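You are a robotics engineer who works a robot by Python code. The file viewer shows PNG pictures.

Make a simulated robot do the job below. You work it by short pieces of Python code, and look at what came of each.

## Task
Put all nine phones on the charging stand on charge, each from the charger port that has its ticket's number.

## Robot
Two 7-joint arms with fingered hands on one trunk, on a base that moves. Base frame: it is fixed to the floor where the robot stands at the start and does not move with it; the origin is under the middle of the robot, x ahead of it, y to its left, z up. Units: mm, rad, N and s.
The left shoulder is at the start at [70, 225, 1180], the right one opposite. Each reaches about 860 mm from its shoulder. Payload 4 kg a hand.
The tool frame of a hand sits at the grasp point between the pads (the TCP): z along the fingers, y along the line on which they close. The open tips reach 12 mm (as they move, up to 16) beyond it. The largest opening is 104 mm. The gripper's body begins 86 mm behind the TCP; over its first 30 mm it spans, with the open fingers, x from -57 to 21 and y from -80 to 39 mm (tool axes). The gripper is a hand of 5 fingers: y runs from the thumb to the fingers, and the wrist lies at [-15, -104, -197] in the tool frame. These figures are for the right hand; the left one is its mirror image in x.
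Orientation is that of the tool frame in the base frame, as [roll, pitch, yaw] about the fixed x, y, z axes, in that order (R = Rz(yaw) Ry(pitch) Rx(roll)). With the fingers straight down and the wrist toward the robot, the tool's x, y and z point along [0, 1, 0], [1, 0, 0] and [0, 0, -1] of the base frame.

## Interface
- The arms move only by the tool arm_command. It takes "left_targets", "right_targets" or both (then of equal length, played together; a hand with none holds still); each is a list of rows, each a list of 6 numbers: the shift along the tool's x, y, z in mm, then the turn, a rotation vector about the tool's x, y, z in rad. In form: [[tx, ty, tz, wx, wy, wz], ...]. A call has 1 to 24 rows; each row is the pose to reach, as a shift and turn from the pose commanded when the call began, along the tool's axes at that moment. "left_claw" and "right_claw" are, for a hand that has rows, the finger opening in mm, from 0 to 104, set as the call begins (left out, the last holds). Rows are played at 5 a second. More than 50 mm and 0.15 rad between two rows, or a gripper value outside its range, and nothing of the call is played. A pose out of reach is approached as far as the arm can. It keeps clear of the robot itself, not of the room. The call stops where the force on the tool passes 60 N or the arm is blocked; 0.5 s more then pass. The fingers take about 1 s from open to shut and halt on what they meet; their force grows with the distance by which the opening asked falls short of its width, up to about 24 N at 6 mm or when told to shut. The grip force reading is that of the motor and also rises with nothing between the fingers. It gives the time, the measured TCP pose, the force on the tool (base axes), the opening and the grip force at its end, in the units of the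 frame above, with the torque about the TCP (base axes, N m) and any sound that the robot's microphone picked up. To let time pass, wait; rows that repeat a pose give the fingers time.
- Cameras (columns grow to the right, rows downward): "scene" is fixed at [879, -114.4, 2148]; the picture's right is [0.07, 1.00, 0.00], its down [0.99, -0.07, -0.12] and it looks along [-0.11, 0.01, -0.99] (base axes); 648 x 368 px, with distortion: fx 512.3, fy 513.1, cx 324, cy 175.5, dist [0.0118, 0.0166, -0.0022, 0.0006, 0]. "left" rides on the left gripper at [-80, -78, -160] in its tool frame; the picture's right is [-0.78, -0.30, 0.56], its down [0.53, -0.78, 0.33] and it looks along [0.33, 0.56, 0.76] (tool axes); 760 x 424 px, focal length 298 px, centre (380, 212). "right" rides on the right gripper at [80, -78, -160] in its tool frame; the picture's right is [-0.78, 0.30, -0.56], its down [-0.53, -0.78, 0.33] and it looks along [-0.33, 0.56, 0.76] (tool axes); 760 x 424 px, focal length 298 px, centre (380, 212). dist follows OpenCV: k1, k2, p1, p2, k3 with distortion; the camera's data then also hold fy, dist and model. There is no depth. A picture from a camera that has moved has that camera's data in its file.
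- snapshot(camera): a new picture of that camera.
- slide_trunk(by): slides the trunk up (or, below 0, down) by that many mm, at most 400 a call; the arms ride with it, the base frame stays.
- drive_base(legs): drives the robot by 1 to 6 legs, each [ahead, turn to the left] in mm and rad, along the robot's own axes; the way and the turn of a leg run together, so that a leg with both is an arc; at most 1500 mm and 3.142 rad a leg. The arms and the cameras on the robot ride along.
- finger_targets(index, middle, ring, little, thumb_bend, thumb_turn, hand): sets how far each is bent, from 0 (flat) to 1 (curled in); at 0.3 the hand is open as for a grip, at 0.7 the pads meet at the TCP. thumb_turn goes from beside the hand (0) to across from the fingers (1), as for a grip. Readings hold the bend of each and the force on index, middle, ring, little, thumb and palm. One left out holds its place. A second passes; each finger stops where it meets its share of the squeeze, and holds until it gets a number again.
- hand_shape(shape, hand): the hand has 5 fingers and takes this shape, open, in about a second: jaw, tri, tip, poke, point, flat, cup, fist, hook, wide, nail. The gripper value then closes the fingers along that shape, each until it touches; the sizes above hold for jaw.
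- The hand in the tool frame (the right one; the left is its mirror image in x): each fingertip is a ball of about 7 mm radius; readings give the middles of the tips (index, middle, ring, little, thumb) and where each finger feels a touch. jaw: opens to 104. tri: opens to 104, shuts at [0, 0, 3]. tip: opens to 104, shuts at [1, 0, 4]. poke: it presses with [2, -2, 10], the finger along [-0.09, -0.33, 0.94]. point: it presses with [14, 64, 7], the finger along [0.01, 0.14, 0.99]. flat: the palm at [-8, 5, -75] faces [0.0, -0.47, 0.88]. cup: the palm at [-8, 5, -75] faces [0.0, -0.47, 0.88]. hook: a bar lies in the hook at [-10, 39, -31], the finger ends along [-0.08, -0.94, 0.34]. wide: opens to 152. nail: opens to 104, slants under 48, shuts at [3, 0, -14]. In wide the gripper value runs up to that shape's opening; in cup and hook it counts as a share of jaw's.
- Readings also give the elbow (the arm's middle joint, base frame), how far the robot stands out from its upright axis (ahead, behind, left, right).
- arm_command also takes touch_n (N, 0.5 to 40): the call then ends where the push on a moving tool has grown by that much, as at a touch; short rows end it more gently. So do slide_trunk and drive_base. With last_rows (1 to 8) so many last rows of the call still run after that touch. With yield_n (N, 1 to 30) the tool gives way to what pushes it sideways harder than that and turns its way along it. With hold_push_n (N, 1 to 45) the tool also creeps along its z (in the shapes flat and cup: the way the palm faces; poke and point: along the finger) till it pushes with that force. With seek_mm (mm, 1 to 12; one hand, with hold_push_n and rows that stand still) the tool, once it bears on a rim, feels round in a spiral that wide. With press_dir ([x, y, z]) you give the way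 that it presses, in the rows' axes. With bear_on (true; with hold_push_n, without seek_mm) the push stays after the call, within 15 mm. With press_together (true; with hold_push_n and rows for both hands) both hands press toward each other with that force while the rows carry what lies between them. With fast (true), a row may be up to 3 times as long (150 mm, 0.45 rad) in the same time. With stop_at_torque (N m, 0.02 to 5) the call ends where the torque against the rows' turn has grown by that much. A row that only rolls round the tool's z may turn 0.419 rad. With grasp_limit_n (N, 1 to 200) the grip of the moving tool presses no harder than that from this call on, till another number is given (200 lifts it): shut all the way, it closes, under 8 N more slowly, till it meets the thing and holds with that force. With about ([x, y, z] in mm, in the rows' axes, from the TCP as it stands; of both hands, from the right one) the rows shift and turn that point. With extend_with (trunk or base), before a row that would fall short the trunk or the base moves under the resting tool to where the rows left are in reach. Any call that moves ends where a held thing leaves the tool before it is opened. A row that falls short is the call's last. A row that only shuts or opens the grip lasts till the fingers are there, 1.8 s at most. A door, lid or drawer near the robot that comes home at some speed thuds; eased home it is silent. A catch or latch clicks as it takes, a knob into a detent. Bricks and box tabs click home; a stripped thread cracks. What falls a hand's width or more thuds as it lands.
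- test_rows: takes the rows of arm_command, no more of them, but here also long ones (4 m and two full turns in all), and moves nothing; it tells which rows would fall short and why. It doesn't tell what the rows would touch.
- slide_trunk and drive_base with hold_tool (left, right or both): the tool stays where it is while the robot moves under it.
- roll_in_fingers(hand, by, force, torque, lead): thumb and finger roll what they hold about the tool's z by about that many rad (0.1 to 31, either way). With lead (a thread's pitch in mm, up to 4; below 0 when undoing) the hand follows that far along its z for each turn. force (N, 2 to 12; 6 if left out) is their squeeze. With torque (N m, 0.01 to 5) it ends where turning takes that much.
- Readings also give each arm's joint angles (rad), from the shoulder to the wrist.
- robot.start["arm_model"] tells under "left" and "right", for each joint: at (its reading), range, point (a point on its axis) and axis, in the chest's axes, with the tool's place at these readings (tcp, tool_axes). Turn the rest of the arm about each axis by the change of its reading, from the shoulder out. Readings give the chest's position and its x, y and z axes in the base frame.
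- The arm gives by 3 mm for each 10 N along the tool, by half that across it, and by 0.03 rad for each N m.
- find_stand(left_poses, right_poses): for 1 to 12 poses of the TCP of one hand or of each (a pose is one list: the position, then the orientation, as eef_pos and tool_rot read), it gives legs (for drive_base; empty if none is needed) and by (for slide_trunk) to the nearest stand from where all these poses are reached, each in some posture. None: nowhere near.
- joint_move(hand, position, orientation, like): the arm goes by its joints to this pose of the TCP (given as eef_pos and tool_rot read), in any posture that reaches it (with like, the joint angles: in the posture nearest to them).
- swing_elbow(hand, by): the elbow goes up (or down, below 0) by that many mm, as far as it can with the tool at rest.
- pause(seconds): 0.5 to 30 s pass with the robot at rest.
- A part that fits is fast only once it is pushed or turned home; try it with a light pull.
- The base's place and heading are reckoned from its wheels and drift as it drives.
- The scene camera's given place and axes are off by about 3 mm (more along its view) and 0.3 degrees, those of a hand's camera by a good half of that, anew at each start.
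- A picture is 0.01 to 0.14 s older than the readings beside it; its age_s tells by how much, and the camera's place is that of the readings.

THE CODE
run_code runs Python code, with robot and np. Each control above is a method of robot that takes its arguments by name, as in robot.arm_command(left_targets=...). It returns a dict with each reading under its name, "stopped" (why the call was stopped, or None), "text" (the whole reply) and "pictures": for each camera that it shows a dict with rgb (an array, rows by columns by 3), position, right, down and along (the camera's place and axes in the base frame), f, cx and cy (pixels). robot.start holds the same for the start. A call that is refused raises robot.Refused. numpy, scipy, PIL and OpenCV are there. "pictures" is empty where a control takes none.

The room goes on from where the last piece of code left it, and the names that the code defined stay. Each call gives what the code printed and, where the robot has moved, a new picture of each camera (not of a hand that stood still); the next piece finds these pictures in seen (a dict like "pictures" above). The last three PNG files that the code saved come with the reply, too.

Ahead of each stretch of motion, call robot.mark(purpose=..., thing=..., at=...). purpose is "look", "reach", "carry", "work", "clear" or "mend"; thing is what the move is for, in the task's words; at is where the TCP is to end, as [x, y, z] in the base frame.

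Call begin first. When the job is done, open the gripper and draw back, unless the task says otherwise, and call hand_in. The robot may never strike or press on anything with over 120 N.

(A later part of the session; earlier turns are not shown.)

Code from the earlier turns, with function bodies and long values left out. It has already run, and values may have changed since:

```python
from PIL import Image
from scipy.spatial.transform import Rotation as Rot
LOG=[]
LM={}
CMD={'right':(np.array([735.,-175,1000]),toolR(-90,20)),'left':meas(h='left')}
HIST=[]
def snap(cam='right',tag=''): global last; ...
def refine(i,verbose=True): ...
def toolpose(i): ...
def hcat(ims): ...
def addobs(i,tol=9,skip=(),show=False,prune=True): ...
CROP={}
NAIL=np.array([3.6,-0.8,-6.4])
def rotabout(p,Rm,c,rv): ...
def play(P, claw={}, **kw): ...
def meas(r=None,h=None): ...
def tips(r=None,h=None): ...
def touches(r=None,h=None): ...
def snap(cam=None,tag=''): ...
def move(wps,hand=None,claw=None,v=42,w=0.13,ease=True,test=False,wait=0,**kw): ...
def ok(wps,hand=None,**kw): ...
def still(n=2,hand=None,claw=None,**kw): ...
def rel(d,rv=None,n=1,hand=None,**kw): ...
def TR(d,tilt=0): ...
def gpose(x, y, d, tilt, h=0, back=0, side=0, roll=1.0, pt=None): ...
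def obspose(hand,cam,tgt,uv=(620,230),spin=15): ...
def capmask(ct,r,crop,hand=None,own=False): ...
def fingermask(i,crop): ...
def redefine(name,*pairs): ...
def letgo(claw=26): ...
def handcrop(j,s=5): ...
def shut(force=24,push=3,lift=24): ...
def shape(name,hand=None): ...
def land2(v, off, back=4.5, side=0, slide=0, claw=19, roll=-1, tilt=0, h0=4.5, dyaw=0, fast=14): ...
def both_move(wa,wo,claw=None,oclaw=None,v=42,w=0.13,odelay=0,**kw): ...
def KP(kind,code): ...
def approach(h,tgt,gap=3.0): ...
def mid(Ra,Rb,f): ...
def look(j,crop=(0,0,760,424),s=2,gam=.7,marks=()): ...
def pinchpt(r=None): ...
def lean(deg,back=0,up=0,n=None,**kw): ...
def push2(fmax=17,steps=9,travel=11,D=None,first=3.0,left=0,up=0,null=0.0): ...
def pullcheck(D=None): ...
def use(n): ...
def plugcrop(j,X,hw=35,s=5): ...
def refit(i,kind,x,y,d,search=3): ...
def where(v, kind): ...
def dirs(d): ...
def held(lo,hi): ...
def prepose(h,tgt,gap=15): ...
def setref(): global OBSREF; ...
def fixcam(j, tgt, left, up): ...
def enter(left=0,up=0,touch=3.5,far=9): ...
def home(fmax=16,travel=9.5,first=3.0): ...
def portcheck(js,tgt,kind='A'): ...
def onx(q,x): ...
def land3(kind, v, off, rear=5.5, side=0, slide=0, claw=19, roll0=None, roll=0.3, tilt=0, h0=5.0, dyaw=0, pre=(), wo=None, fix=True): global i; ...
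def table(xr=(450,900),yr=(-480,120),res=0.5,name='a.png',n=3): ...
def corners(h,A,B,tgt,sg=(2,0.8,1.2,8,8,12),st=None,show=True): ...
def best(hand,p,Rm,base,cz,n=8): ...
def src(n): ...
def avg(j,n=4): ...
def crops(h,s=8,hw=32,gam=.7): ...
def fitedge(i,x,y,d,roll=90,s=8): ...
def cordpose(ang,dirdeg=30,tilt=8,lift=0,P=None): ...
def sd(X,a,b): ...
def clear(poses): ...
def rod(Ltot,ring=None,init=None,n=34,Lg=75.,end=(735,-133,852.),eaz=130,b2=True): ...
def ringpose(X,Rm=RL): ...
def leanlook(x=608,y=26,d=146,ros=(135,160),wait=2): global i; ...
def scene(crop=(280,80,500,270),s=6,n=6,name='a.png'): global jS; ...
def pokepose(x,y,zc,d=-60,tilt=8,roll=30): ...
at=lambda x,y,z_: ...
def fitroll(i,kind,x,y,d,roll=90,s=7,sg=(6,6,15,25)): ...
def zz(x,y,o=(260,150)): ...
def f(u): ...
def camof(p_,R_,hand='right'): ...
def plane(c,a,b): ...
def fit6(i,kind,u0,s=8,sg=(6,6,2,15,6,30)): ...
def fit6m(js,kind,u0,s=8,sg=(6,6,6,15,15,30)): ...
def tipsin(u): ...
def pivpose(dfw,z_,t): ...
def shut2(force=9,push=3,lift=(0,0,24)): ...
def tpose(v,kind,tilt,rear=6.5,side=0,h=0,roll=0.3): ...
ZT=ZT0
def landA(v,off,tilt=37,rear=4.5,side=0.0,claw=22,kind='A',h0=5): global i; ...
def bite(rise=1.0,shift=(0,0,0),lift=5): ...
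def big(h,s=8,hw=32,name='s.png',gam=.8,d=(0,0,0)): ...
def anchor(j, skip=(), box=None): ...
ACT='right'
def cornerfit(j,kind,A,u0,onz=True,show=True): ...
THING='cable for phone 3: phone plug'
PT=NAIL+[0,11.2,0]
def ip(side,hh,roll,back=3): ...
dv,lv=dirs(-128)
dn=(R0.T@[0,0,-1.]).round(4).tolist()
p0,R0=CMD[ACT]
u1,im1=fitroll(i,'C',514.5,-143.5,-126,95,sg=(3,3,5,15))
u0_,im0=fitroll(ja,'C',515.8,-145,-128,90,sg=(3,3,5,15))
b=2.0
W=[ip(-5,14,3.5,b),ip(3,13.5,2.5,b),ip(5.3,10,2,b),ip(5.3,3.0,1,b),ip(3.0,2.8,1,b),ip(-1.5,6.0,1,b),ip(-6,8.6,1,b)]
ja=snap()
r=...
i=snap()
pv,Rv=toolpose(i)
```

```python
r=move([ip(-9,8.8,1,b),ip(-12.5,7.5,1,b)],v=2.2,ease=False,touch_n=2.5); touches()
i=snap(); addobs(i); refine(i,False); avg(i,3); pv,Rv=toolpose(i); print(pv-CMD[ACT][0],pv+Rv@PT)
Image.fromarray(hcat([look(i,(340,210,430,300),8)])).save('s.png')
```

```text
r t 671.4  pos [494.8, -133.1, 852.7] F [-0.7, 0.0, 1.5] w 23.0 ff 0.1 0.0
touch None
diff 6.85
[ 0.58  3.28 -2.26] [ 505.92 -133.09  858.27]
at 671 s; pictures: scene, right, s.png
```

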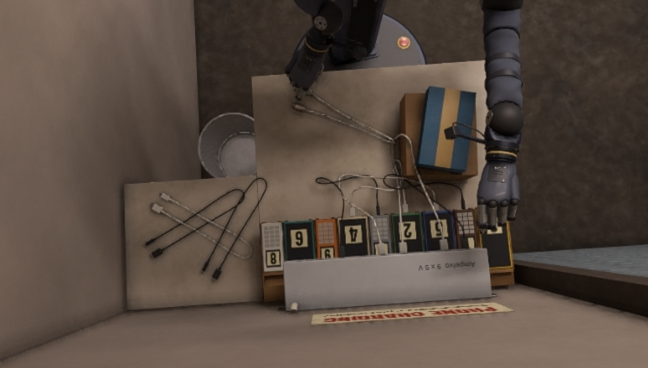

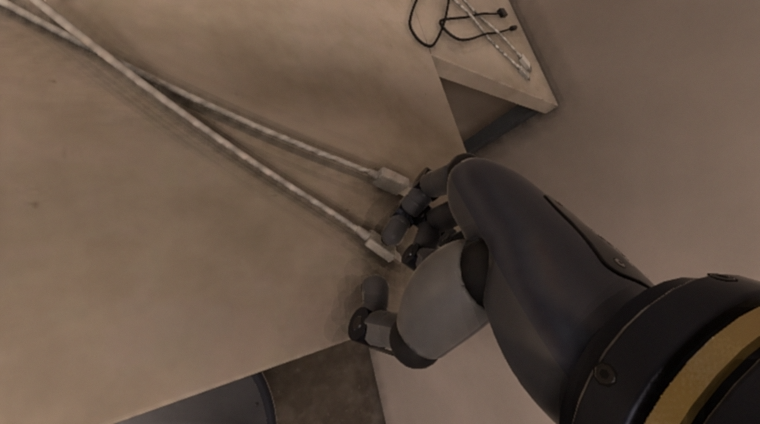

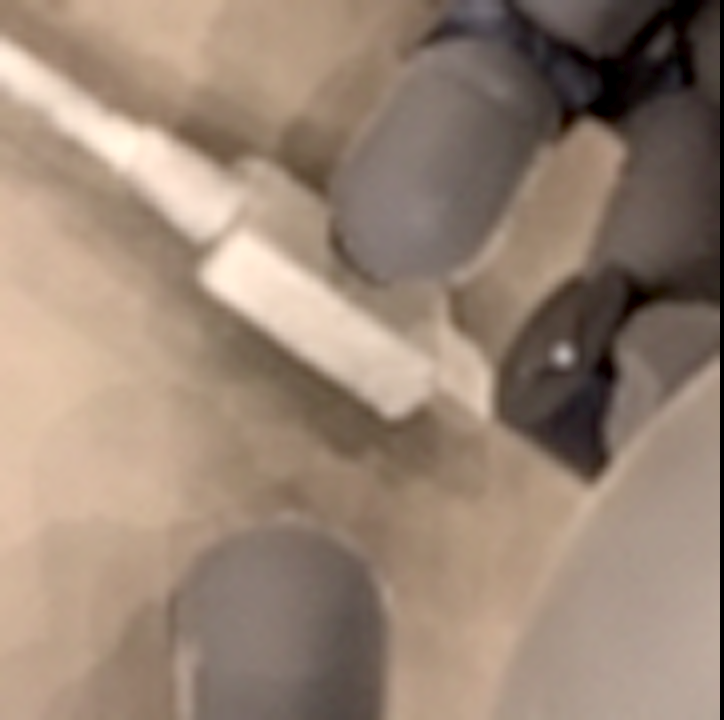

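```python
CROP[i]=(340,210,430,300,8)
uC,imC=cornerfit(i,'C',{'RR':(235,230),'FR':(435,375),'RRb':(200,270),'FRb':(395,418),'RL':(252,157),'FL':(445,290,1.5)},[505,-136,-128,-25])
dv,lv=dirs(uC[2]); t=np.array(last['right_fingertips'])
for nm,q in (('index ball',pv+Rv@t[0]),('thumb ball',pv+Rv@t[4])): print(nm,((q[:2]-uC[:2])@dv[:2]).round(1),((q[:2]-uC[:2])@lv[:2]).round(1),(q[2]-ZT).round(1))
Image.fromarray(imC).save('s.png')
```

```text
C fit [ 508.  -135.5 -132.8  -26.2    1.5] res 1.0
index ball -0.2 6.0 16.0
thumb ball 2.8 -32.7 15.9
at 671 s; pictures: s.png
```

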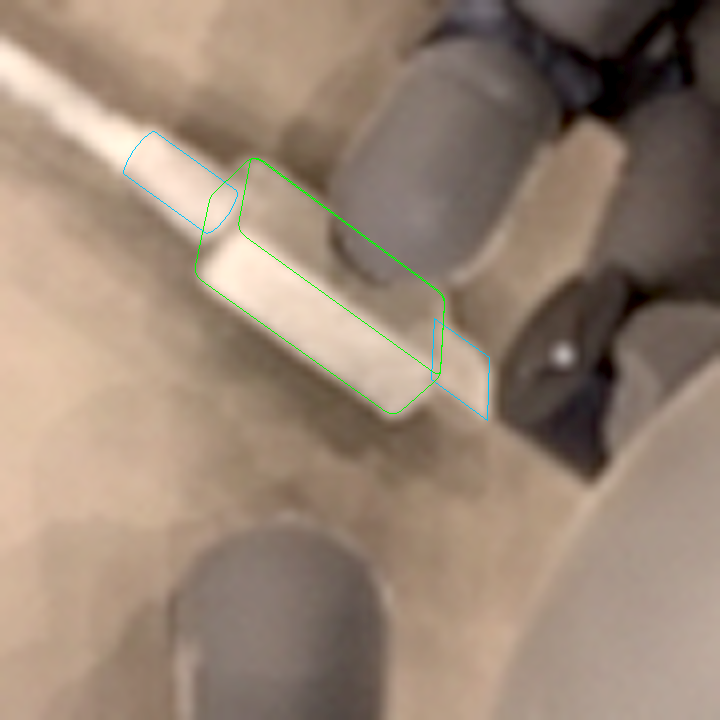

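```python
r=move([ip(-16.5,6.3,1,b+1),ip(-17,3.5,1,b+1.5)],v=2.0,ease=False,touch_n=1.5); touches(); ja=snap()
CMD[ACT]=(CMD[ACT][0],CMD[ACT][1]); hz=meas()[0][2]
Image.fromarray(hcat([look(ja,(300,150,440,300),6)])).save('s.png')
```

```text
r t 673.0 stopped in row 4 touch pos [491.8, -130.7, 849.5] F [0.4, -0.9, 2.2] w 22.2 ff 1.8 0.0
touch [(0, [5.4, 14.7, -6.6], [507, -135, 856])]
at 673 s; pictures: scene, right, s.png
```

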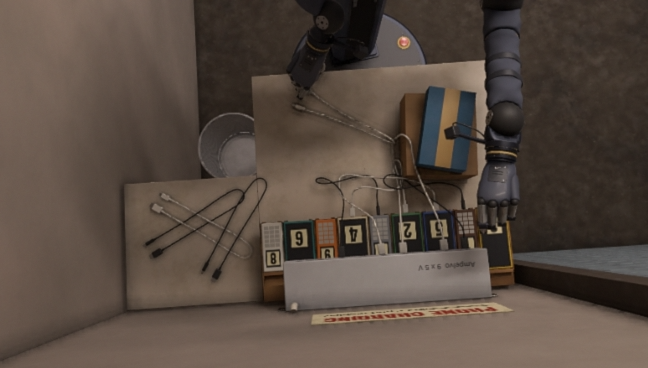

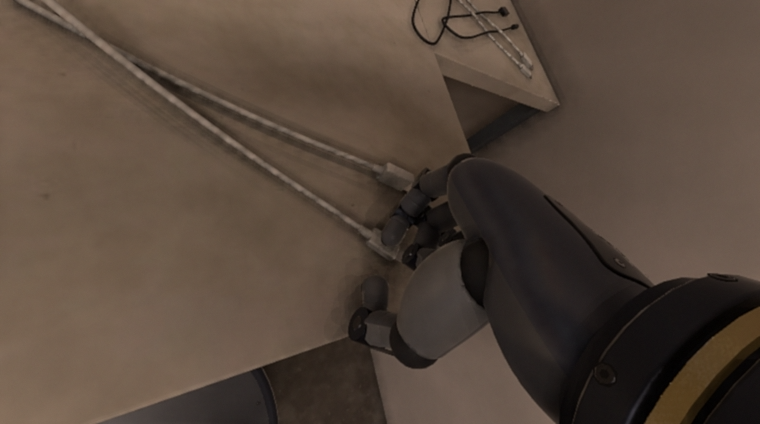

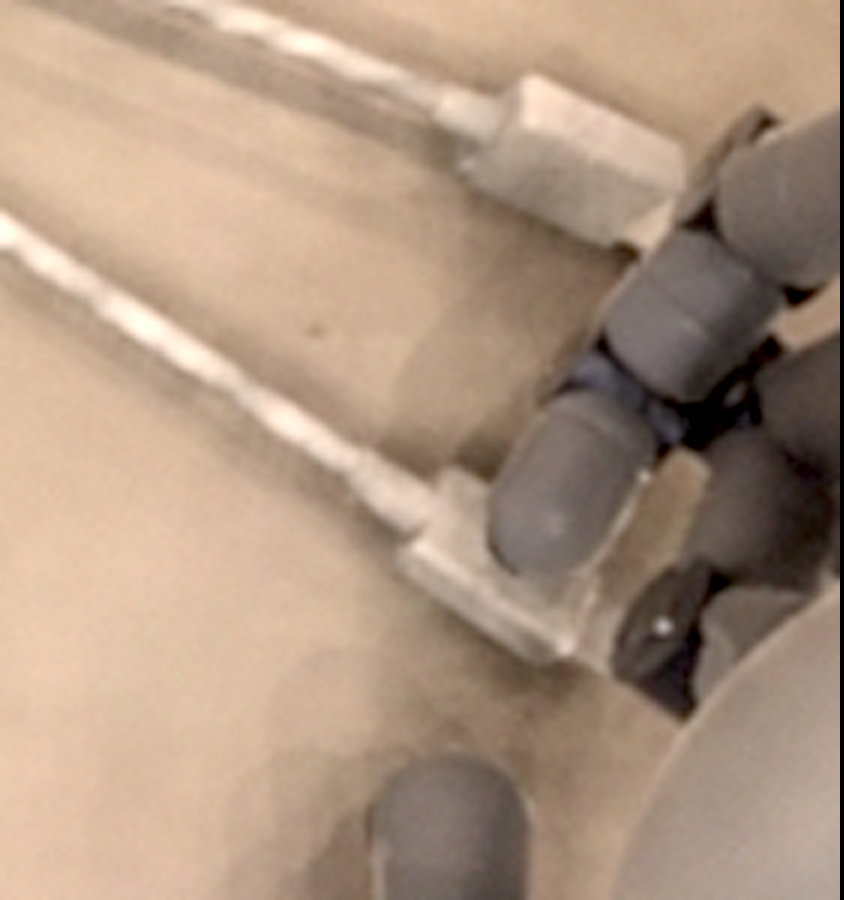

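```python
i=ja; addobs(i); refine(i,False); v,off,im=refit(i,'C',506.5,-134,-131,search=1.5); dv,lv=dirs(v[2]); p0,R0=CMD[ACT]
r=move([(p0+3*lv+[0,0,1.3],R0),(p0+10*lv-1.5*dv+[0,0,1.0],R0)],v=3,ease=False,touch_n=3); touches()
i=snap(); addobs(i); refine(i,False); avg(i,3)
u1,im1=fitroll(i,'C',*v,0,sg=(3,3,5,25))
Image.fromarray(hcat([look(i,(340,210,430,300),6),im1])).save('s.png')
```

```text
plug [ 506.19 -136.46 -131.06] off [ 0.72  0.05 -0.85]
r t 674.1  pos [498.8, -134.7, 852.3] F [-0.6, -0.5, 1.7] w 22.1 ff 1.8 0.0
touch [(0, [5.9, 14.0, -7.1], [513, -139, 860])]
diff 7.47
fit [ 506.88 -137.1  -132.    -17.28] 792
at 674 s; pictures: scene, right, s.png
```

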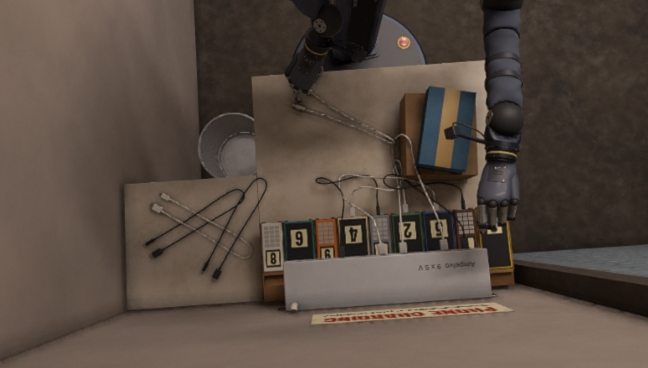

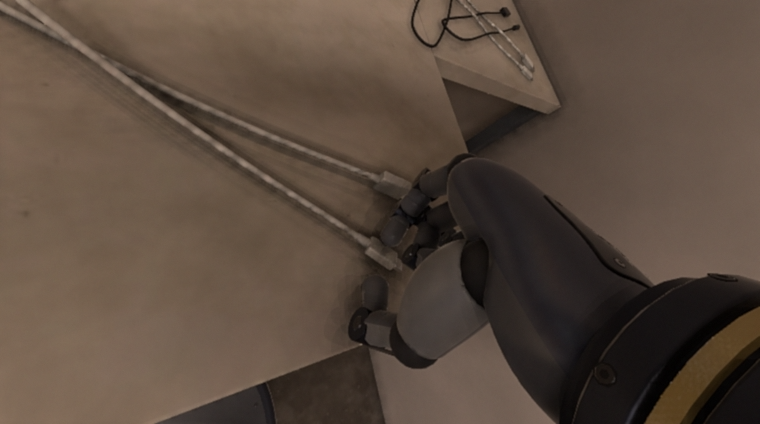

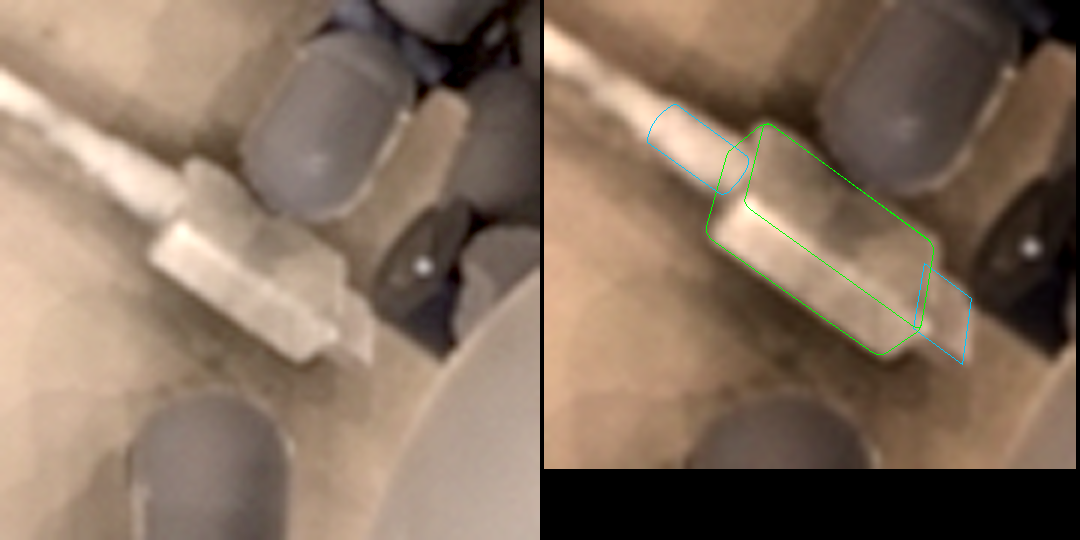

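```python
robot.mark(purpose='reach',thing=THING,at=[507,-136,844])
p0,R0=CMD[ACT]; dv,lv=dirs(-131); c=p0+R0@np.array([4,14,-6.4])
p1,R1=rotabout(p0,R0,c,np.radians(-4.5)*dv+np.radians(-2)*np.array([0,0,1.]))
r=play({ACT:[(p0+0.4*(p1-p0),mid(R0,R1,.4)),(p1+3*lv,R1)]},{ACT:12}); tips(); touches(); ja=snap()
r=play({ACT:[(p1+3.5*lv,R1),(p1+8.6*lv-1*dv+[0,0,-.5],R1)]},{ACT:1.5}); tips(); touches()
i=snap(); addobs(i); refine(i,False); avg(i,3)
v,off,im=refit(i,'C',506.2,-136.5,-131,search=1.5); where(v,'C')
Image.fromarray(hcat([look(ja,(340,210,430,300),6),look(i,(340,210,430,300),6),im])).save('s.png')
```

```text
r t 675.1  pos [501.6, -137.4, 850.9] F [-0.7, 0.9, -0.3] w 10.8 ff 0.0 0.0
tips [  5.7   6.2 -18.4] [  3.8  -6.2 -19.2]
touch None
r t 676.6  pos [507.7, -139.4, 851.6] F [0.1, -0.3, 1.0] w 0.0 ff 0.0 0.0
tips [  6.5   3.4 -13.5] [  2.3  -5.9 -15.5]
touch None
diff 2.38
plug [ 506.01 -136.12 -131.98] off [-0.88  1.77 -0.98]
pads from rear, side, height [ 5.9  0.7 15.2]
at 677 s; pictures: scene, right, s.png
```

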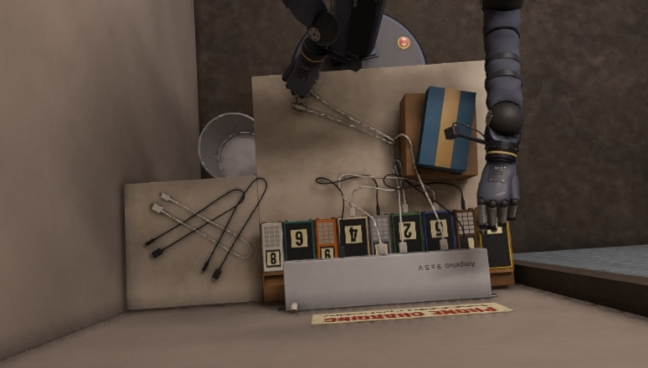

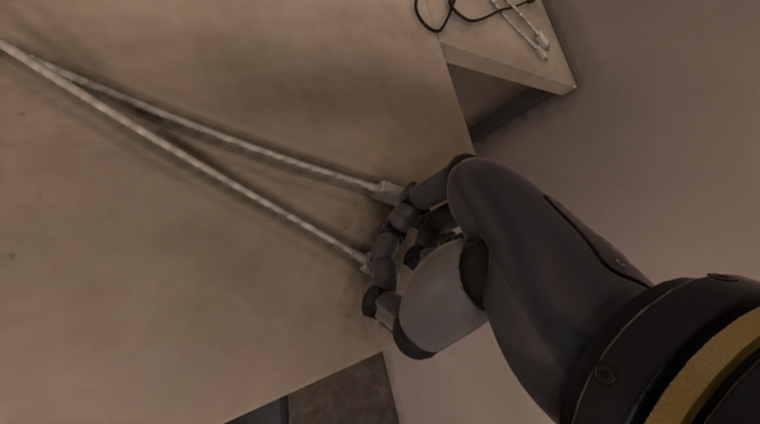

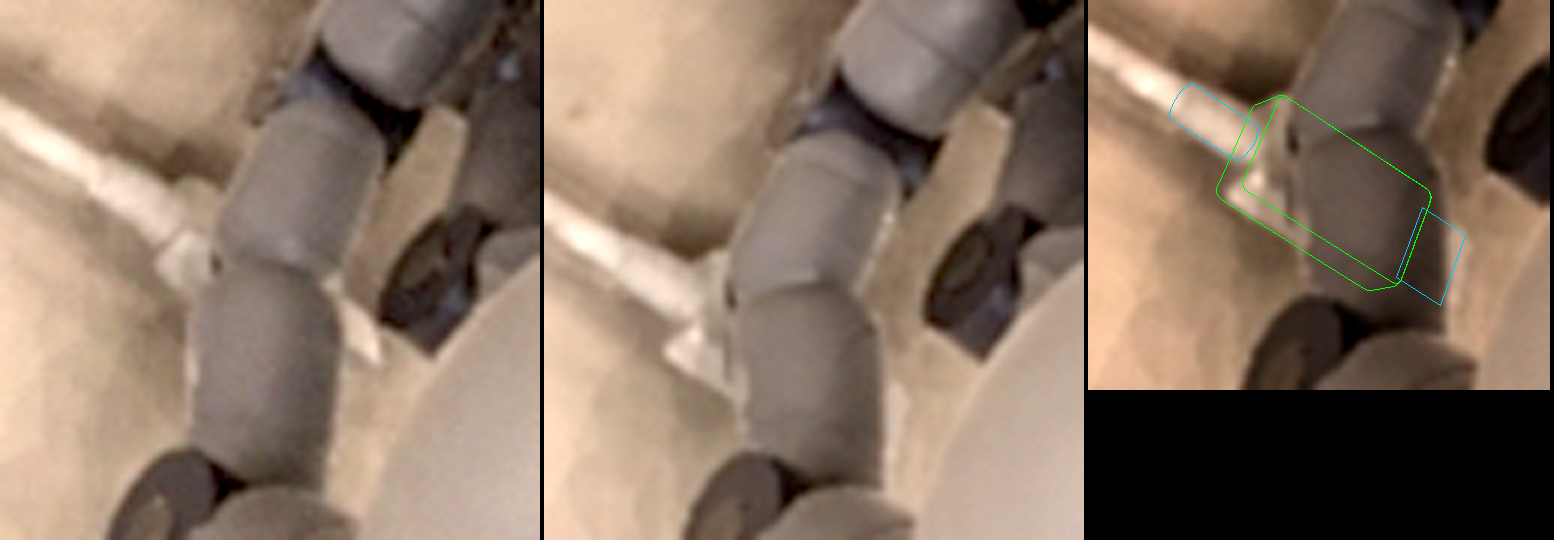

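```python
seen_=set()
for r in HIST:
    for hd in('right','left'):
        if hd+'_width' in r and r.get(hd+'_shape')=='nail' and r[hd+'_width']<19.5:
            t=np.array(r[hd+'_fingertips']); ff=r[hd+'_finger forces']
            key=(hd,tuple(t[0]),tuple(t[4]))
            if key in seen_ or max(ff[0],ff[4])>3.5 : continue
            seen_.add(key)
            if r[hd+'_width']<15.5: print(r['time'],hd[0],r[hd+'_width'],t[0],t[4],ff[0],ff[4],r[hd+'_bend'][0],r[hd+'_bend'][4],r[hd+'_grip_force'])
```

```text
16.4 r 1.0 [  4.3   4.9 -14. ] [  2.7  -9.2 -15.8] 0.0 0.0 0.76 1.0 3.4
17.7 r 0.0 [  4.9   3.2 -14.7] [  3.1  -8.4 -15.8] 0.0 0.0 0.77 0.5 5.1
39.6 r 8.9 [  2.6   9.9 -14.7] [  3.5 -13.5 -16.2] 3.3 3.2 0.74 0.5 5.5
112.1 r 13.3 [  3.1  13.4 -13.3] [  4.2 -16.1 -14.4] 0.0 0.0 0.73 0.5 0.1
131.2 r 11.1 [  3.7  11.3 -13.9] [  1.2 -14.1 -14.9] 0.5 1.5 0.74 0.5 0.1
138.9 r 14.8 [  3.2  17.3 -12.1] [  2.1 -15.3 -15.1] 0.8 0.0 0.72 0.5 0.0
141.5 r 15.0 [  3.   14.8 -13.9] [  2.1 -15.3 -15.1] 2.1 0.0 0.73 0.5 0.1
142.5 r 14.5 [  3.   15.1 -13.1] [  2.1 -15.3 -15.1] 0.2 0.1 0.73 0.5 0.0
191.6 l 11.5 [ -3.9  11.1 -14.8] [ -3.1 -14.1 -15.7] 2.5 0.9 0.74 0.5 5.0
275.6 r 13.9 [  3.4  14.6 -13.7] [  2.8 -15.  -16. ] 0.0 0.1 0.73 0.5 0.0
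279.8 r 14.6 [  4.1  15.1 -12.8] [  2.8 -15.  -16. ] 0.7 0.0 0.73 0.5 0.1
280.5 r 15.2 [  2.8  13.9 -13.7] [  2.8 -15.  -16. ] 2.5 0.3 0.73 0.5 0.0
281.4 r 8.7 [  4.6   9.7 -14.1] [  2.  -11.  -16.3] 2.3 0.6 0.75 0.5 4.5
313.6 r 15.0 [  2.9  12.5 -13.8] [  2.4 -16.1 -14.7] 2.4 1.2 0.74 0.5 5.1
353.8 r 11.8 [  2.3  12.7 -13.8] [  3.1 -13.3 -15. ] 0.1 0.0 0.74 0.5 0.0
355.0 r 13.2 [  2.8  13.9 -12.9] [  3.1 -15.1 -14.8] 0.0 0.0 0.73 0.5 0.0
362.9 l 0.2 [ -3.9   3.7 -12.4] [ -1.6 -10.5 -14.3] 0.1 0.0 0.76 0.5 5.9
364.6 l 12.8 [ -3.5  13.6 -13.1] [ -3.5 -14.3 -14.9] 0.0 0.0 0.73 0.5 0.0
365.7 l 0.0 [ -3.5   5.4 -12.1] [ -2.6  -9.3 -15.1] 0.0 0.0 0.76 0.5 5.6
367.7 l 0.0 [ -3.7   2.9 -14.5] [ -3.2  -8.9 -15.2] 0.1 0.0 0.77 0.5 9.3
375.2 r 11.2 [  3.5  11.6 -14. ] [  2.8 -12.6 -15.2] 1.7 1.8 0.74 0.5 4.7
443.2 r 14.8 [  2.8  12.7 -13.9] [  2.3 -16.  -15.1] 1.9 1.7 0.74 0.5 4.9
493.8 l 0.0 [ -4.7   4.3 -13. ] [ -2.1  -7.  -14.9] 0.1 0.0 0.76 0.5 8.5
497.2 l 13.0 [ -2.5  13.4 -13.9] [ -1.9 -13.8 -15.5] 0.0 0.0 0.73 0.5 0.1
498.7 l 14.1 [ -2.5  13.4 -13.9] [ -3.2 -15.2 -15. ] 1.5 0.0 0.73 0.5 0.1
500.0 l 3.9 [ -4.5   8.6 -14. ] [ -2.4  -9.6 -15.4] 0.0 0.0 0.75 0.5 0.1
500.7 l 3.5 [ -4.3   8.3 -13.6] [ -2.4  -9.6 -15.4] 0.0 0.0 0.75 0.5 0.1
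502.2 l 4.1 [ -4.9   9.6 -13.3] [ -3.3  -8.5 -15.3] 0.0 0.4 0.75 0.5 0.1
515.2 l 0.0 [ -3.7   3.9 -13.4] [ -2.6  -6.9 -15. ] 0.0 0.1 0.76 0.5 5.6
517.2 l 13.0 [ -3.4  13.6 -13.2] [ -2.8 -14.7 -14.9] 0.1 0.0 0.73 0.5 0.1
518.6 l 13.1 [ -3.3  14.6 -14.1] [ -2.6 -13.9 -14.6] 0.7 0.0 0.73 0.5 0.1
520.3 l 0.0 [ -5.2   4.  -13.4] [ -3.1  -8.  -15.4] 2.2 0.0 0.76 0.5 6.0
526.7 l 0.0 [ -4.8   4.4 -14. ] [ -3.1  -9.3 -15.6] 1.3 0.0 0.76 0.5 3.0
539.7 l 2.0 [ -4.8   3.9 -16.5] [ -4.1  -6.3 -17.3] 0.1 0.0 0.77 1.0 14.4
675.1 r 10.8 [  5.7   6.2 -18.4] [  3.8  -6.2 -19.2] 0.0 0.0 0.77 0.51 0.1
676.6 r 0.0 [  6.5   3.4 -13.5] [  2.3  -5.9 -15.5] 0.0 0.0 0.77 0.52 22.2
at 677 s; pictures: none, as the robot has not moved
```

```python
p0,R0=CMD[ACT]; c=p0+R0@NAIL; p1,R1=rotabout(p0,R0,c,np.radians(3.8)*dv); p1=p1-0.6*lv; dn=(R0.T@[0,0,-1.]).round(4).tolist()
r=play({ACT:[(p1,R1),(p1+[0,0,-.5],R1),(p1+[0,0,-.5],R1)]},hold_push_n=4,press_dir=dn); tips(); touches(); ja=snap()
dn=(CMD[ACT][1].T@[0,0,-1.]).round(4).tolist()
r=still(3,claw=5.5,hold_push_n=4,press_dir=dn,grasp_limit_n=5); tips(); touches(); jb=snap()
Image.fromarray(hcat([look(ja,(340,225,420,305),7),look(jb,(340,225,420,305),7)])).save('s.png')
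```

```text
r t 677.7  pos [507.5, -139.0, 849.0] F [-0.7, -0.9, 4.7] w 0.0 ff 0.0 0.0
tips [  4.    3.  -14.6] [  1.2  -6.  -16.1]
touch None
r t 679.1  pos [507.5, -137.6, 848.5] F [-1.1, 0.1, 5.3] w 6.5 ff 0.1 5.2
tips [  4.7   9.4 -13.3] [  2.8  -9.8 -15.6]
touch [(4, [-1.3, -4.7, -8.4], [503, -136, 857])]
at 679 s; pictures: scene, right, s.png
```

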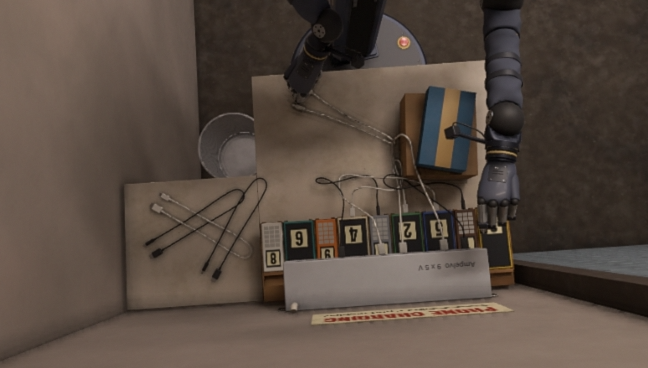

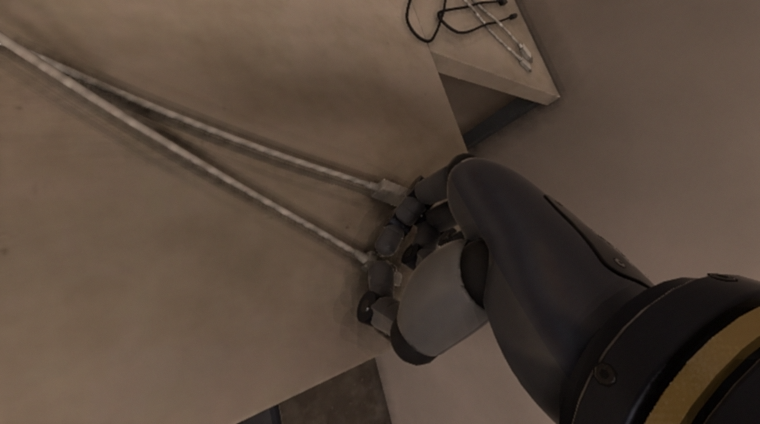

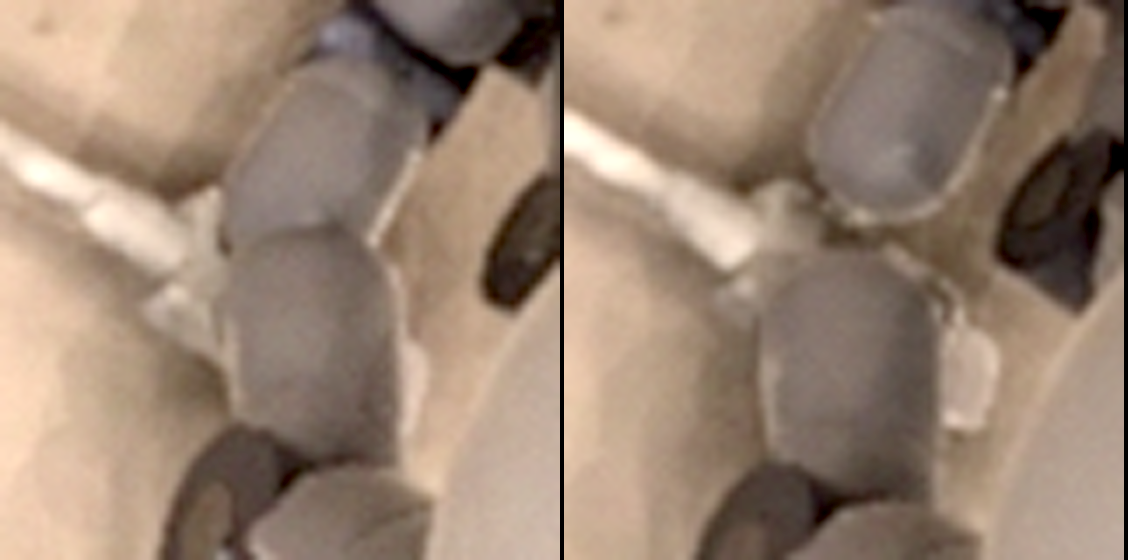

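```python
p0,R0=CMD[ACT]; dn=(R0.T@[0,0,-1.]).round(4).tolist()
r=play({ACT:[(p0+[0,0,-1],R0),(p0-1*lv+[0,0,-1.5],R0),(p0-2.2*lv+[0,0,-1.5],R0),(p0-2.2*lv+[0,0,-1.5],R0)]},hold_push_n=6,press_dir=dn); tips(); touches(); ja=snap()
Image.fromarray(hcat([look(jb,(340,225,420,305),7),look(ja,(340,225,420,305),7)])).save('s.png')
```

```text
r t 680.3  pos [507.1, -137.4, 848.9] F [1.1, -1.1, 7.8] w 5.8 ff 0.4 7.8
tips [  4.7   9.4 -13.3] [  3.2  -8.9 -15.8]
touch [(4, [-0.6, -3.7, -8.5], [504, -135, 857])]
at 680 s; pictures: scene, s.png
```

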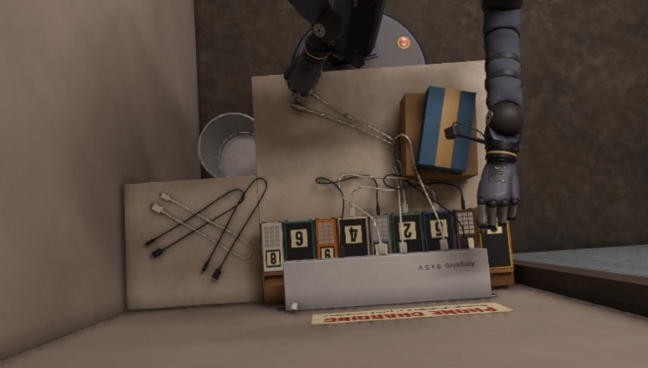

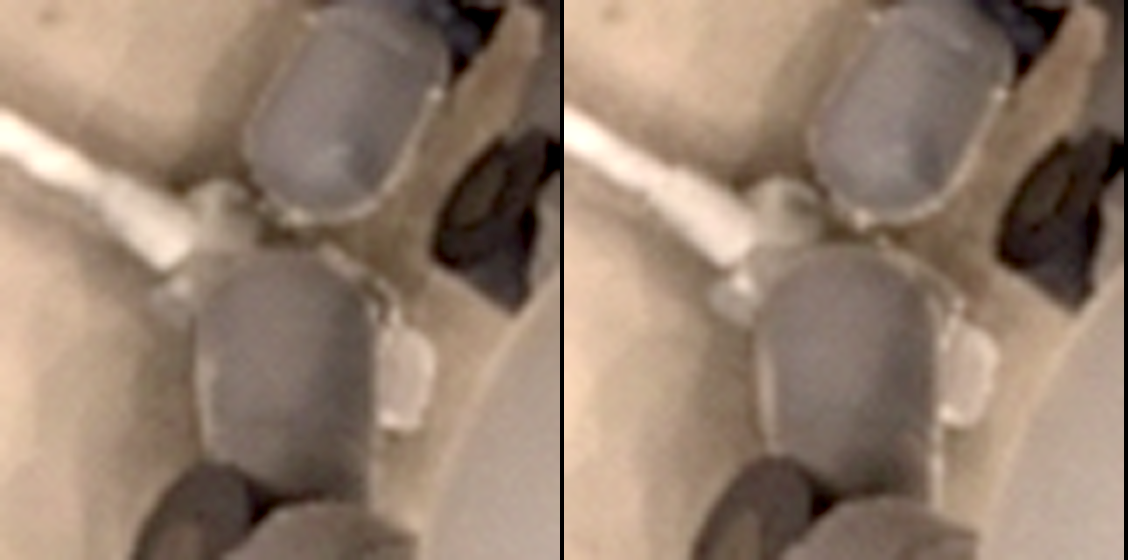

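```python
dn=(CMD[ACT][1].T@[0,0,-1.]).round(4).tolist()
r=still(4,claw=9.2,hold_push_n=7,press_dir=dn); tips(); touches(); jb=snap()
Image.fromarray(hcat([look(ja,(340,225,420,305),7),look(jb,(340,225,420,305),7)])).save('s.png')
```

```text
r t 681.6  pos [507.0, -137.9, 846.2] F [-0.2, -0.1, -0.1] w 13.1 ff 0.1 0.0
tips [  4.1  12.5 -14.3] [  3.1 -15.  -13.9]
touch None
at 682 s; pictures: scene, right, s.png
```

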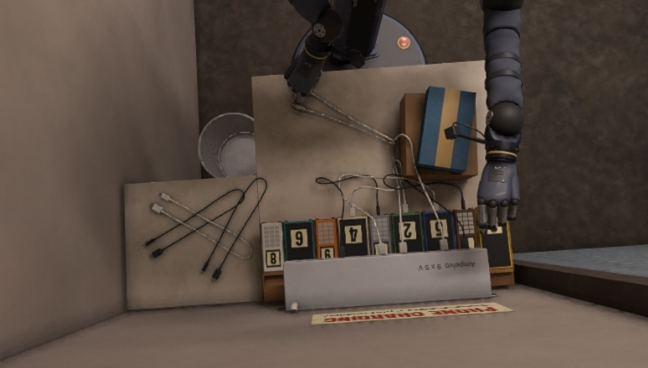

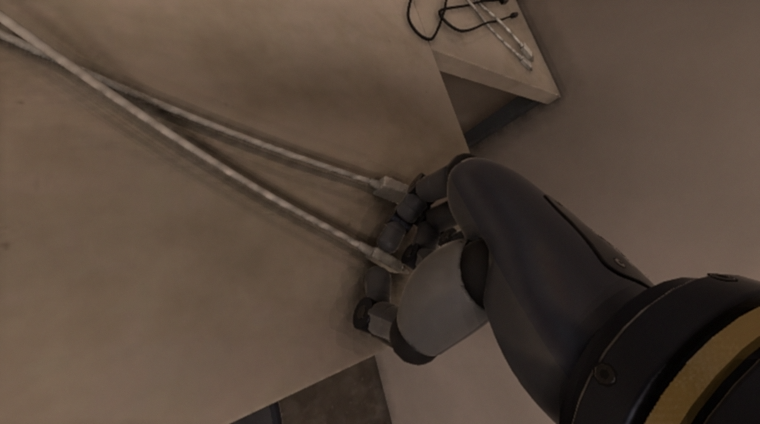

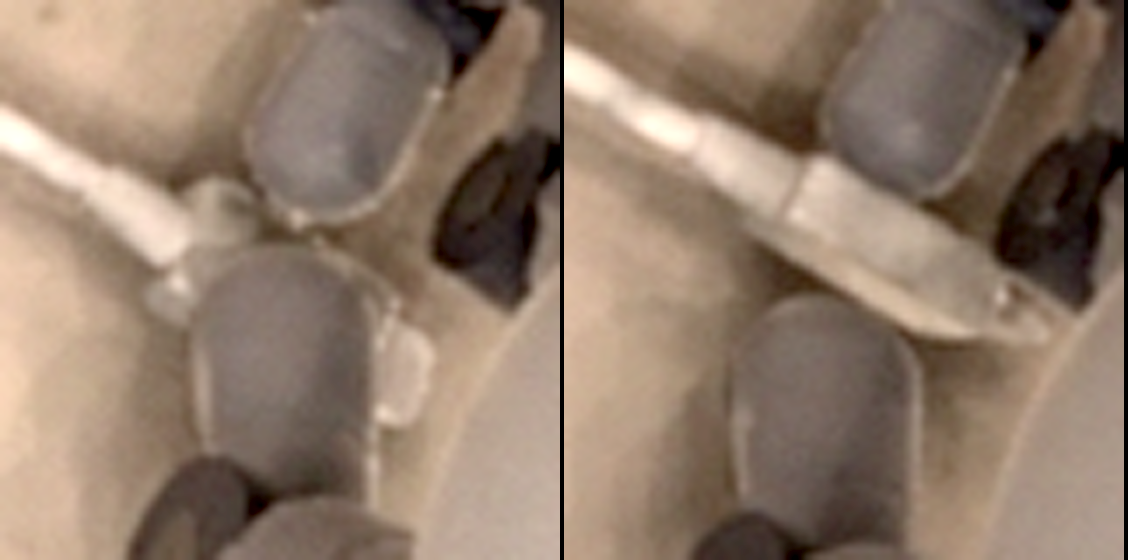

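```python
for r in HIST:
    if 576<r['time']<599:
        t=np.array(r['left_fingertips']); ff=r['left_finger forces']; Rm=Rot.from_euler('xyz',r['left_tool_rot']).as_matrix()
        print(r['time'],r['left_eef_pos'],'tilt',round(np.degrees(np.arcsin(Rm[2,0]))),'roll',round(np.degrees(np.arcsin(Rm[2,1]))),'dir',round(np.degrees(np.arctan2(Rm[1,0],Rm[0,0]))),'F',r['left_force'],'w',r['left_width'],t[0],t[4],ff[0],ff[4],[a for a in r.get('left_touch') or [] if a])
i=snap(); addobs(i); refine(i,False); avg(i,4)
CROP[i]=(350,165,430,285,8); Image.fromarray(look(i,CROP[i][:4],8,gam=.8)).save('s.png')
```

```text
576.9 [931.6, 186.9, 988.6] tilt 45 roll -2 dir -3 F [1.4, -1.1, -1.7] w 9.8 [ -3.2  12.2 -14.4] [ -3.5 -14.  -14. ] 20.8 20.5 [[0.2, 6.7, -10.1], [-0.9, -9.2, -12.0]]
578.4 [930.8, 187.2, 989.8] tilt 45 roll -2 dir -3 F [-0.5, -0.6, 0.7] w 17.7 [ -3.4  16.9 -12.8] [ -3.4 -17.7 -14.9] 0.0 0.0 [[36.1, 23.0, -30.6]]
580.3 [900.0, 199.3, 1035.7] tilt 36 roll -1 dir -1 F [0.1, -0.6, 0.2] w 17.7 [ -3.4  16.9 -12.8] [ -3.4 -17.7 -14.9] 0.0 0.0 []
584.2 [492.5, 307.2, 871.2] tilt 35 roll 1 dir 109 F [-0.1, 0.7, -0.2] w 21.6 [ -2.1  18.6 -13. ] [ -3.4 -19.4 -14.3] 0.0 0.0 []
585.5 [492.1, 306.2, 849.9] tilt 37 roll 0 dir 108 F [0.7, -0.7, -0.2] w 21.6 [ -2.1  18.6 -13. ] [ -3.4 -19.4 -14.3] 0.0 0.1 []
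586.5 [491.3, 306.7, 848.7] tilt 37 roll 0 dir 108 F [0.7, -0.2, 0.6] w 21.9 [ -2.2  17.7 -14.2] [ -2.7 -18.7 -14.7] 0.1 0.4 []
586.7 [491.2, 306.6, 848.7] tilt 37 roll 0 dir 108 F [0.1, 0.3, 0.4] w 21.9 [ -2.2  17.7 -14.2] [ -2.7 -18.7 -14.7] 0.0 0.4 [[-7.8, -14.5, -7.8]]
588.2 [491.9, 306.3, 849.4] tilt 37 roll 0 dir 108 F [-0.6, -0.8, 1.1] w 11.5 [ -3.5  12.  -13. ] [ -3.2 -14.7 -15.3] 4.4 5.1 [[-1.7, 7.0, -11.1], [-3.0, -8.7, -10.4]]
589.0 [492.0, 306.2, 849.8] tilt 37 roll 0 dir 108 F [-0.2, -0.4, 2.1] w 10.1 [ -3.5  12.  -13. ] [ -3.2 -14.7 -15.3] 19.4 19.3 [[0.2, 7.6, -9.4], [0.2, -8.2, -9.6]]
589.9 [490.9, 305.9, 855.3] tilt 37 roll 0 dir 108 F [0.0, 0.4, 0.4] w 9.2 [ -3.5  12.  -13. ] [ -3.2 -14.5 -13.6] 18.8 18.9 [[-0.1, 5.8, -7.9], [-1.6, -10.5, -8.5]]
593.7 [689.7, 0.1, 974.2] tilt 37 roll 0 dir 14 F [0.3, 0.6, -0.2] w 9.1 [ -3.1  10.9 -12.4] [ -3.2 -14.5 -13.6] 19.7 19.6 [[1.0, 6.5, -8.5], [0.0, -10.4, -7.8]]
597.6 [904.9, 139.0, 993.6] tilt 36 roll -1 dir -1 F [-0.1, -0.4, -0.4] w 8.7 [ -3.1  10.9 -12.4] [ -1.3 -14.6 -13.6] 19.5 19.8 [[1.0, 5.5, -8.3], [1.7, -10.1, -7.3]]
598.8 [912.2, 140.6, 989.4] tilt 30 roll -1 dir 3 F [0.1, -0.3, 0.9] w 8.7 [ -3.1  10.9 -12.4] [ -1.9 -14.1 -14. ] 19.5 19.8 [[0.7, 5.9, -8.1], [2.7, -10.3, -6.6]]
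diff 1.01
at 682 s; pictures: s.png
```

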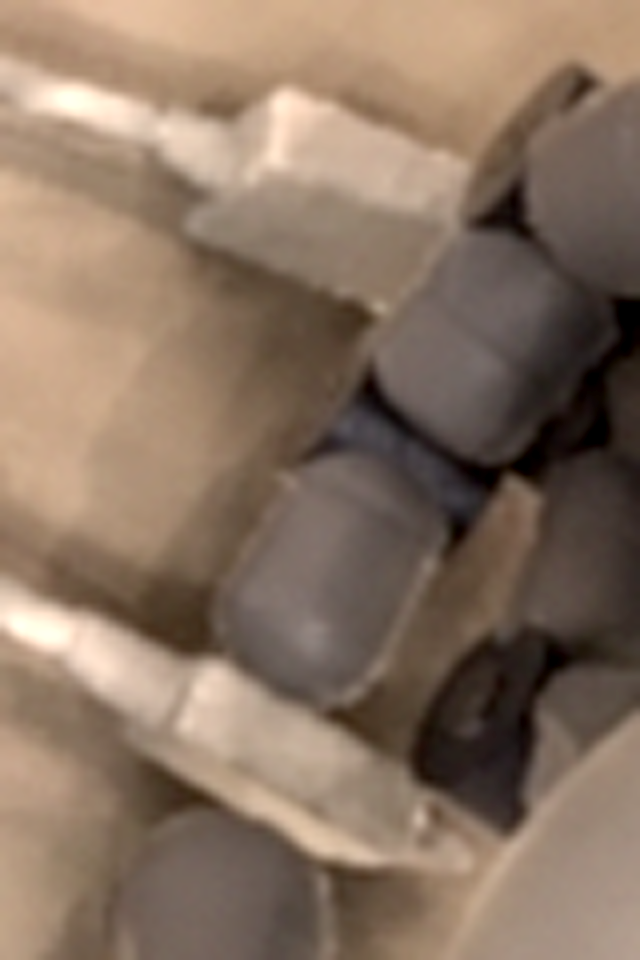

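```python
THING='cable for phone 3: charger plug'; tgt=LM['p3']; DEST=[912,96,990]
vA=np.array([551.3,-159.5,-117.]); PB=np.array([2.9,-22.0,-14.4]); off=np.array([1.0,0.,-2.0])
def tp(side,hh,back=4.5,roll=0.3,pt=None,d=0):
    p_,R_=gpose(vA[0],vA[1],vA[2]+d,37,h=hh,back=back,side=side,roll=roll,pt=PB if pt is None else pt); return p_-off,R_
p0,R0=CMD[ACT]; ph,Rh=tp(-12.8,27)
robot.mark(purpose='reach',thing=THING,at=tp(-12.8,12.5)[0].round(0).tolist())
r=move([(p0+[0,0,16],R0)],v=8,ease=False)
r=move([((p0+ph)/2+[0,0,22],mid(R0,Rh,.6)),(ph,Rh)],claw=28); tips()
i=snap(); addobs(i); refine(i,False); avg(i,3); pv,Rv=toolpose(i); print(pv-CMD[ACT][0])
u1,im1=fitroll(i,'A',*vA,90,sg=(3,3,5,4))
CROP[i]=(330,220,410,310,8); Image.fromarray(hcat([look(i,CROP[i][:4],8,gam=.8),im1])).save('s.png')
```

```text
r t 682.8  pos [506.8, -138.0, 862.8] F [-1.1, 0.6, 0.0] w 12.6 ff 0.1 0.1
r t 684.6  pos [554.3, -169.6, 869.9] F [-0.2, 0.6, 0.5] w 28.8 ff 0.1 0.0
tips [  1.4  20.9 -14.2] [  1.5 -22.1 -15.3]
diff 1.46
[-1.01  2.15 -1.32]
fit [ 555.28 -160.97 -103.7   106.46] 399
at 685 s; pictures: scene, right, s.png
```

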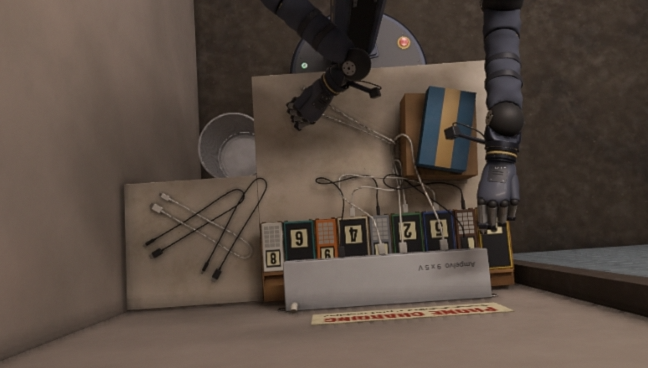

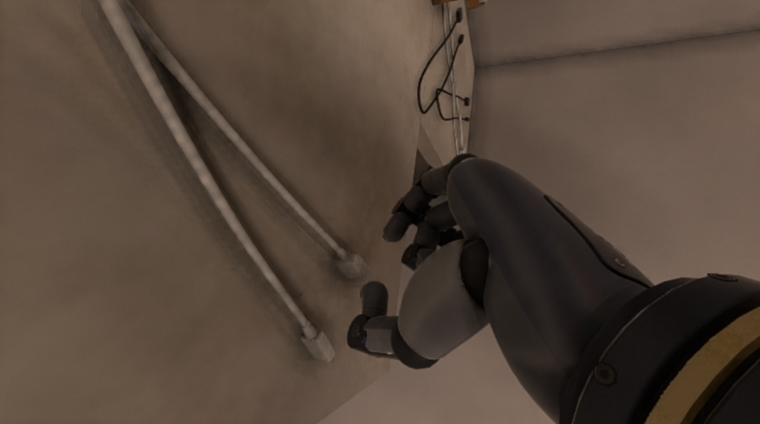

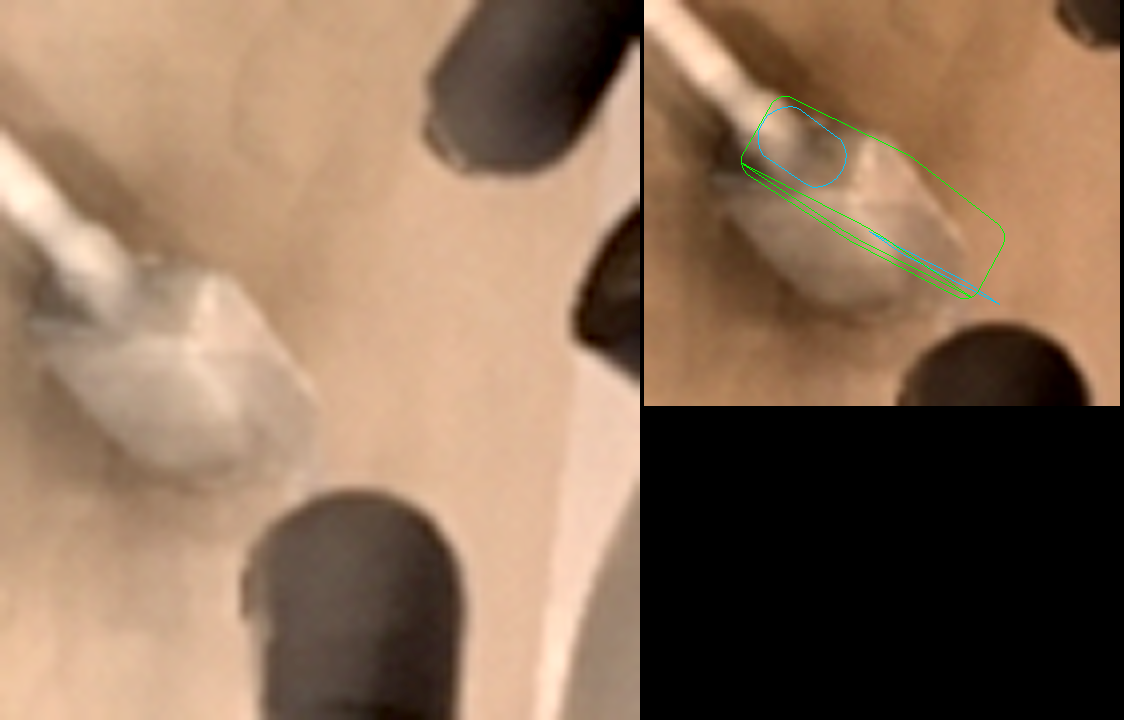

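```python
uA,imA=cornerfit(i,'A',{'RL':(195,350),'RR':(25,328),'FR':(135,462,1.5),'RLb':(217,275),'FLb':(322,405),'FL':(280,468,2)},[551,-159,-117,90])
dv,lv=dirs(uA[2]); t=np.array(last['right_fingertips'])
def balls(u):
    pv,Rv=toolpose(i); dv,lv=dirs(u[2]); t=np.array(LOG[i]['r'][ACT+'_fingertips'])
    for nm,q in (('index ball',pv+Rv@t[0]),('thumb ball',pv+Rv@t[4])): print(nm,'along',((q[:2]-u[:2])@dv[:2]).round(1),'side',((q[:2]-u[:2])@lv[:2]).round(1),'h',(q[2]-ZT).round(1))
balls(uA); Image.fromarray(imA).save('s.png')
```

```text
A fit [ 553.4 -155.9 -113.6   90.    -0.4] res 1.6
index ball along 1.6 side 27.1 h 28.6
thumb ball along -1.8 side -15.8 h 29.2
at 685 s; pictures: s.png
```

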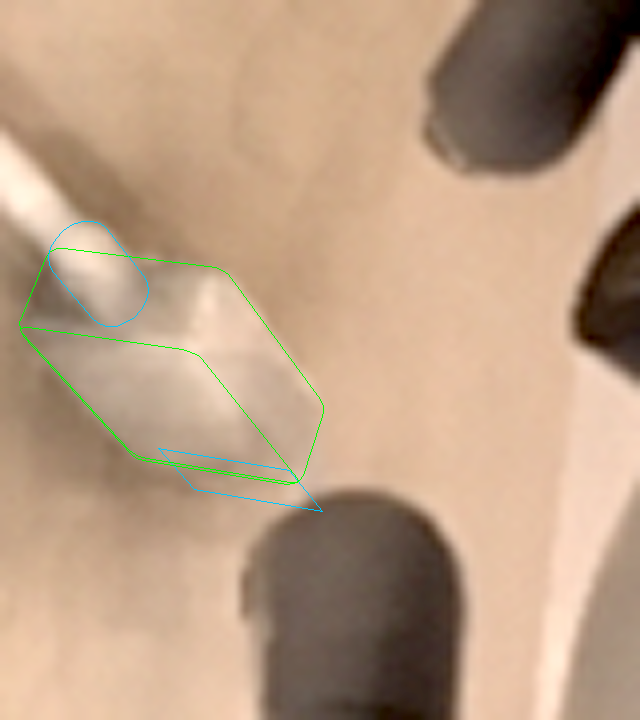

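```python
vA=np.array([552,-158.3,-115.]); PB=np.array([1.5,-22.1,-15.3]); off=np.array([-0.3,1.3,-1.5])
robot.mark(purpose='work',thing='tip flat: '+THING,at=tp(6,15.3)[0].round(0).tolist())
r=move([tp(-14,16),tp(-13,11.8),tp(-10.5,11.8)],v=6,ease=False,touch_n=3); touches(); ja=snap()
if not r['stopped']: r=move([tp(-4.4,14.8),tp(1,15.8),tp(6,15.8)],v=2.4,ease=False,touch_n=3); touches()
i=snap(); addobs(i); refine(i,False); avg(i,3); pv,Rv=toolpose(i); print(pv-CMD[ACT][0]); balls(vA)
CROP[i]=(340,220,420,310,8); Image.fromarray(hcat([look(ja,CROP[i][:4],8,gam=.8),look(i,CROP[i][:4],8,gam=.8)])).save('s.png')
```

```text
r t 685.7  pos [559.5, -168.8, 852.3] F [0.5, -0.5, 1.1] w 28.8 ff 0.0 0.0
touch None
r t 687.8  pos [573.7, -174.9, 855.5] F [-0.1, -0.4, 0.6] w 28.8 ff 0.1 0.0
touch None
diff 2.86
[-0.95  3.68  0.75]
index ball along -5.6 side 47.5 h 17.4
thumb ball along -6.5 side 4.5 h 18.1
at 688 s; pictures: scene, right, s.png
```

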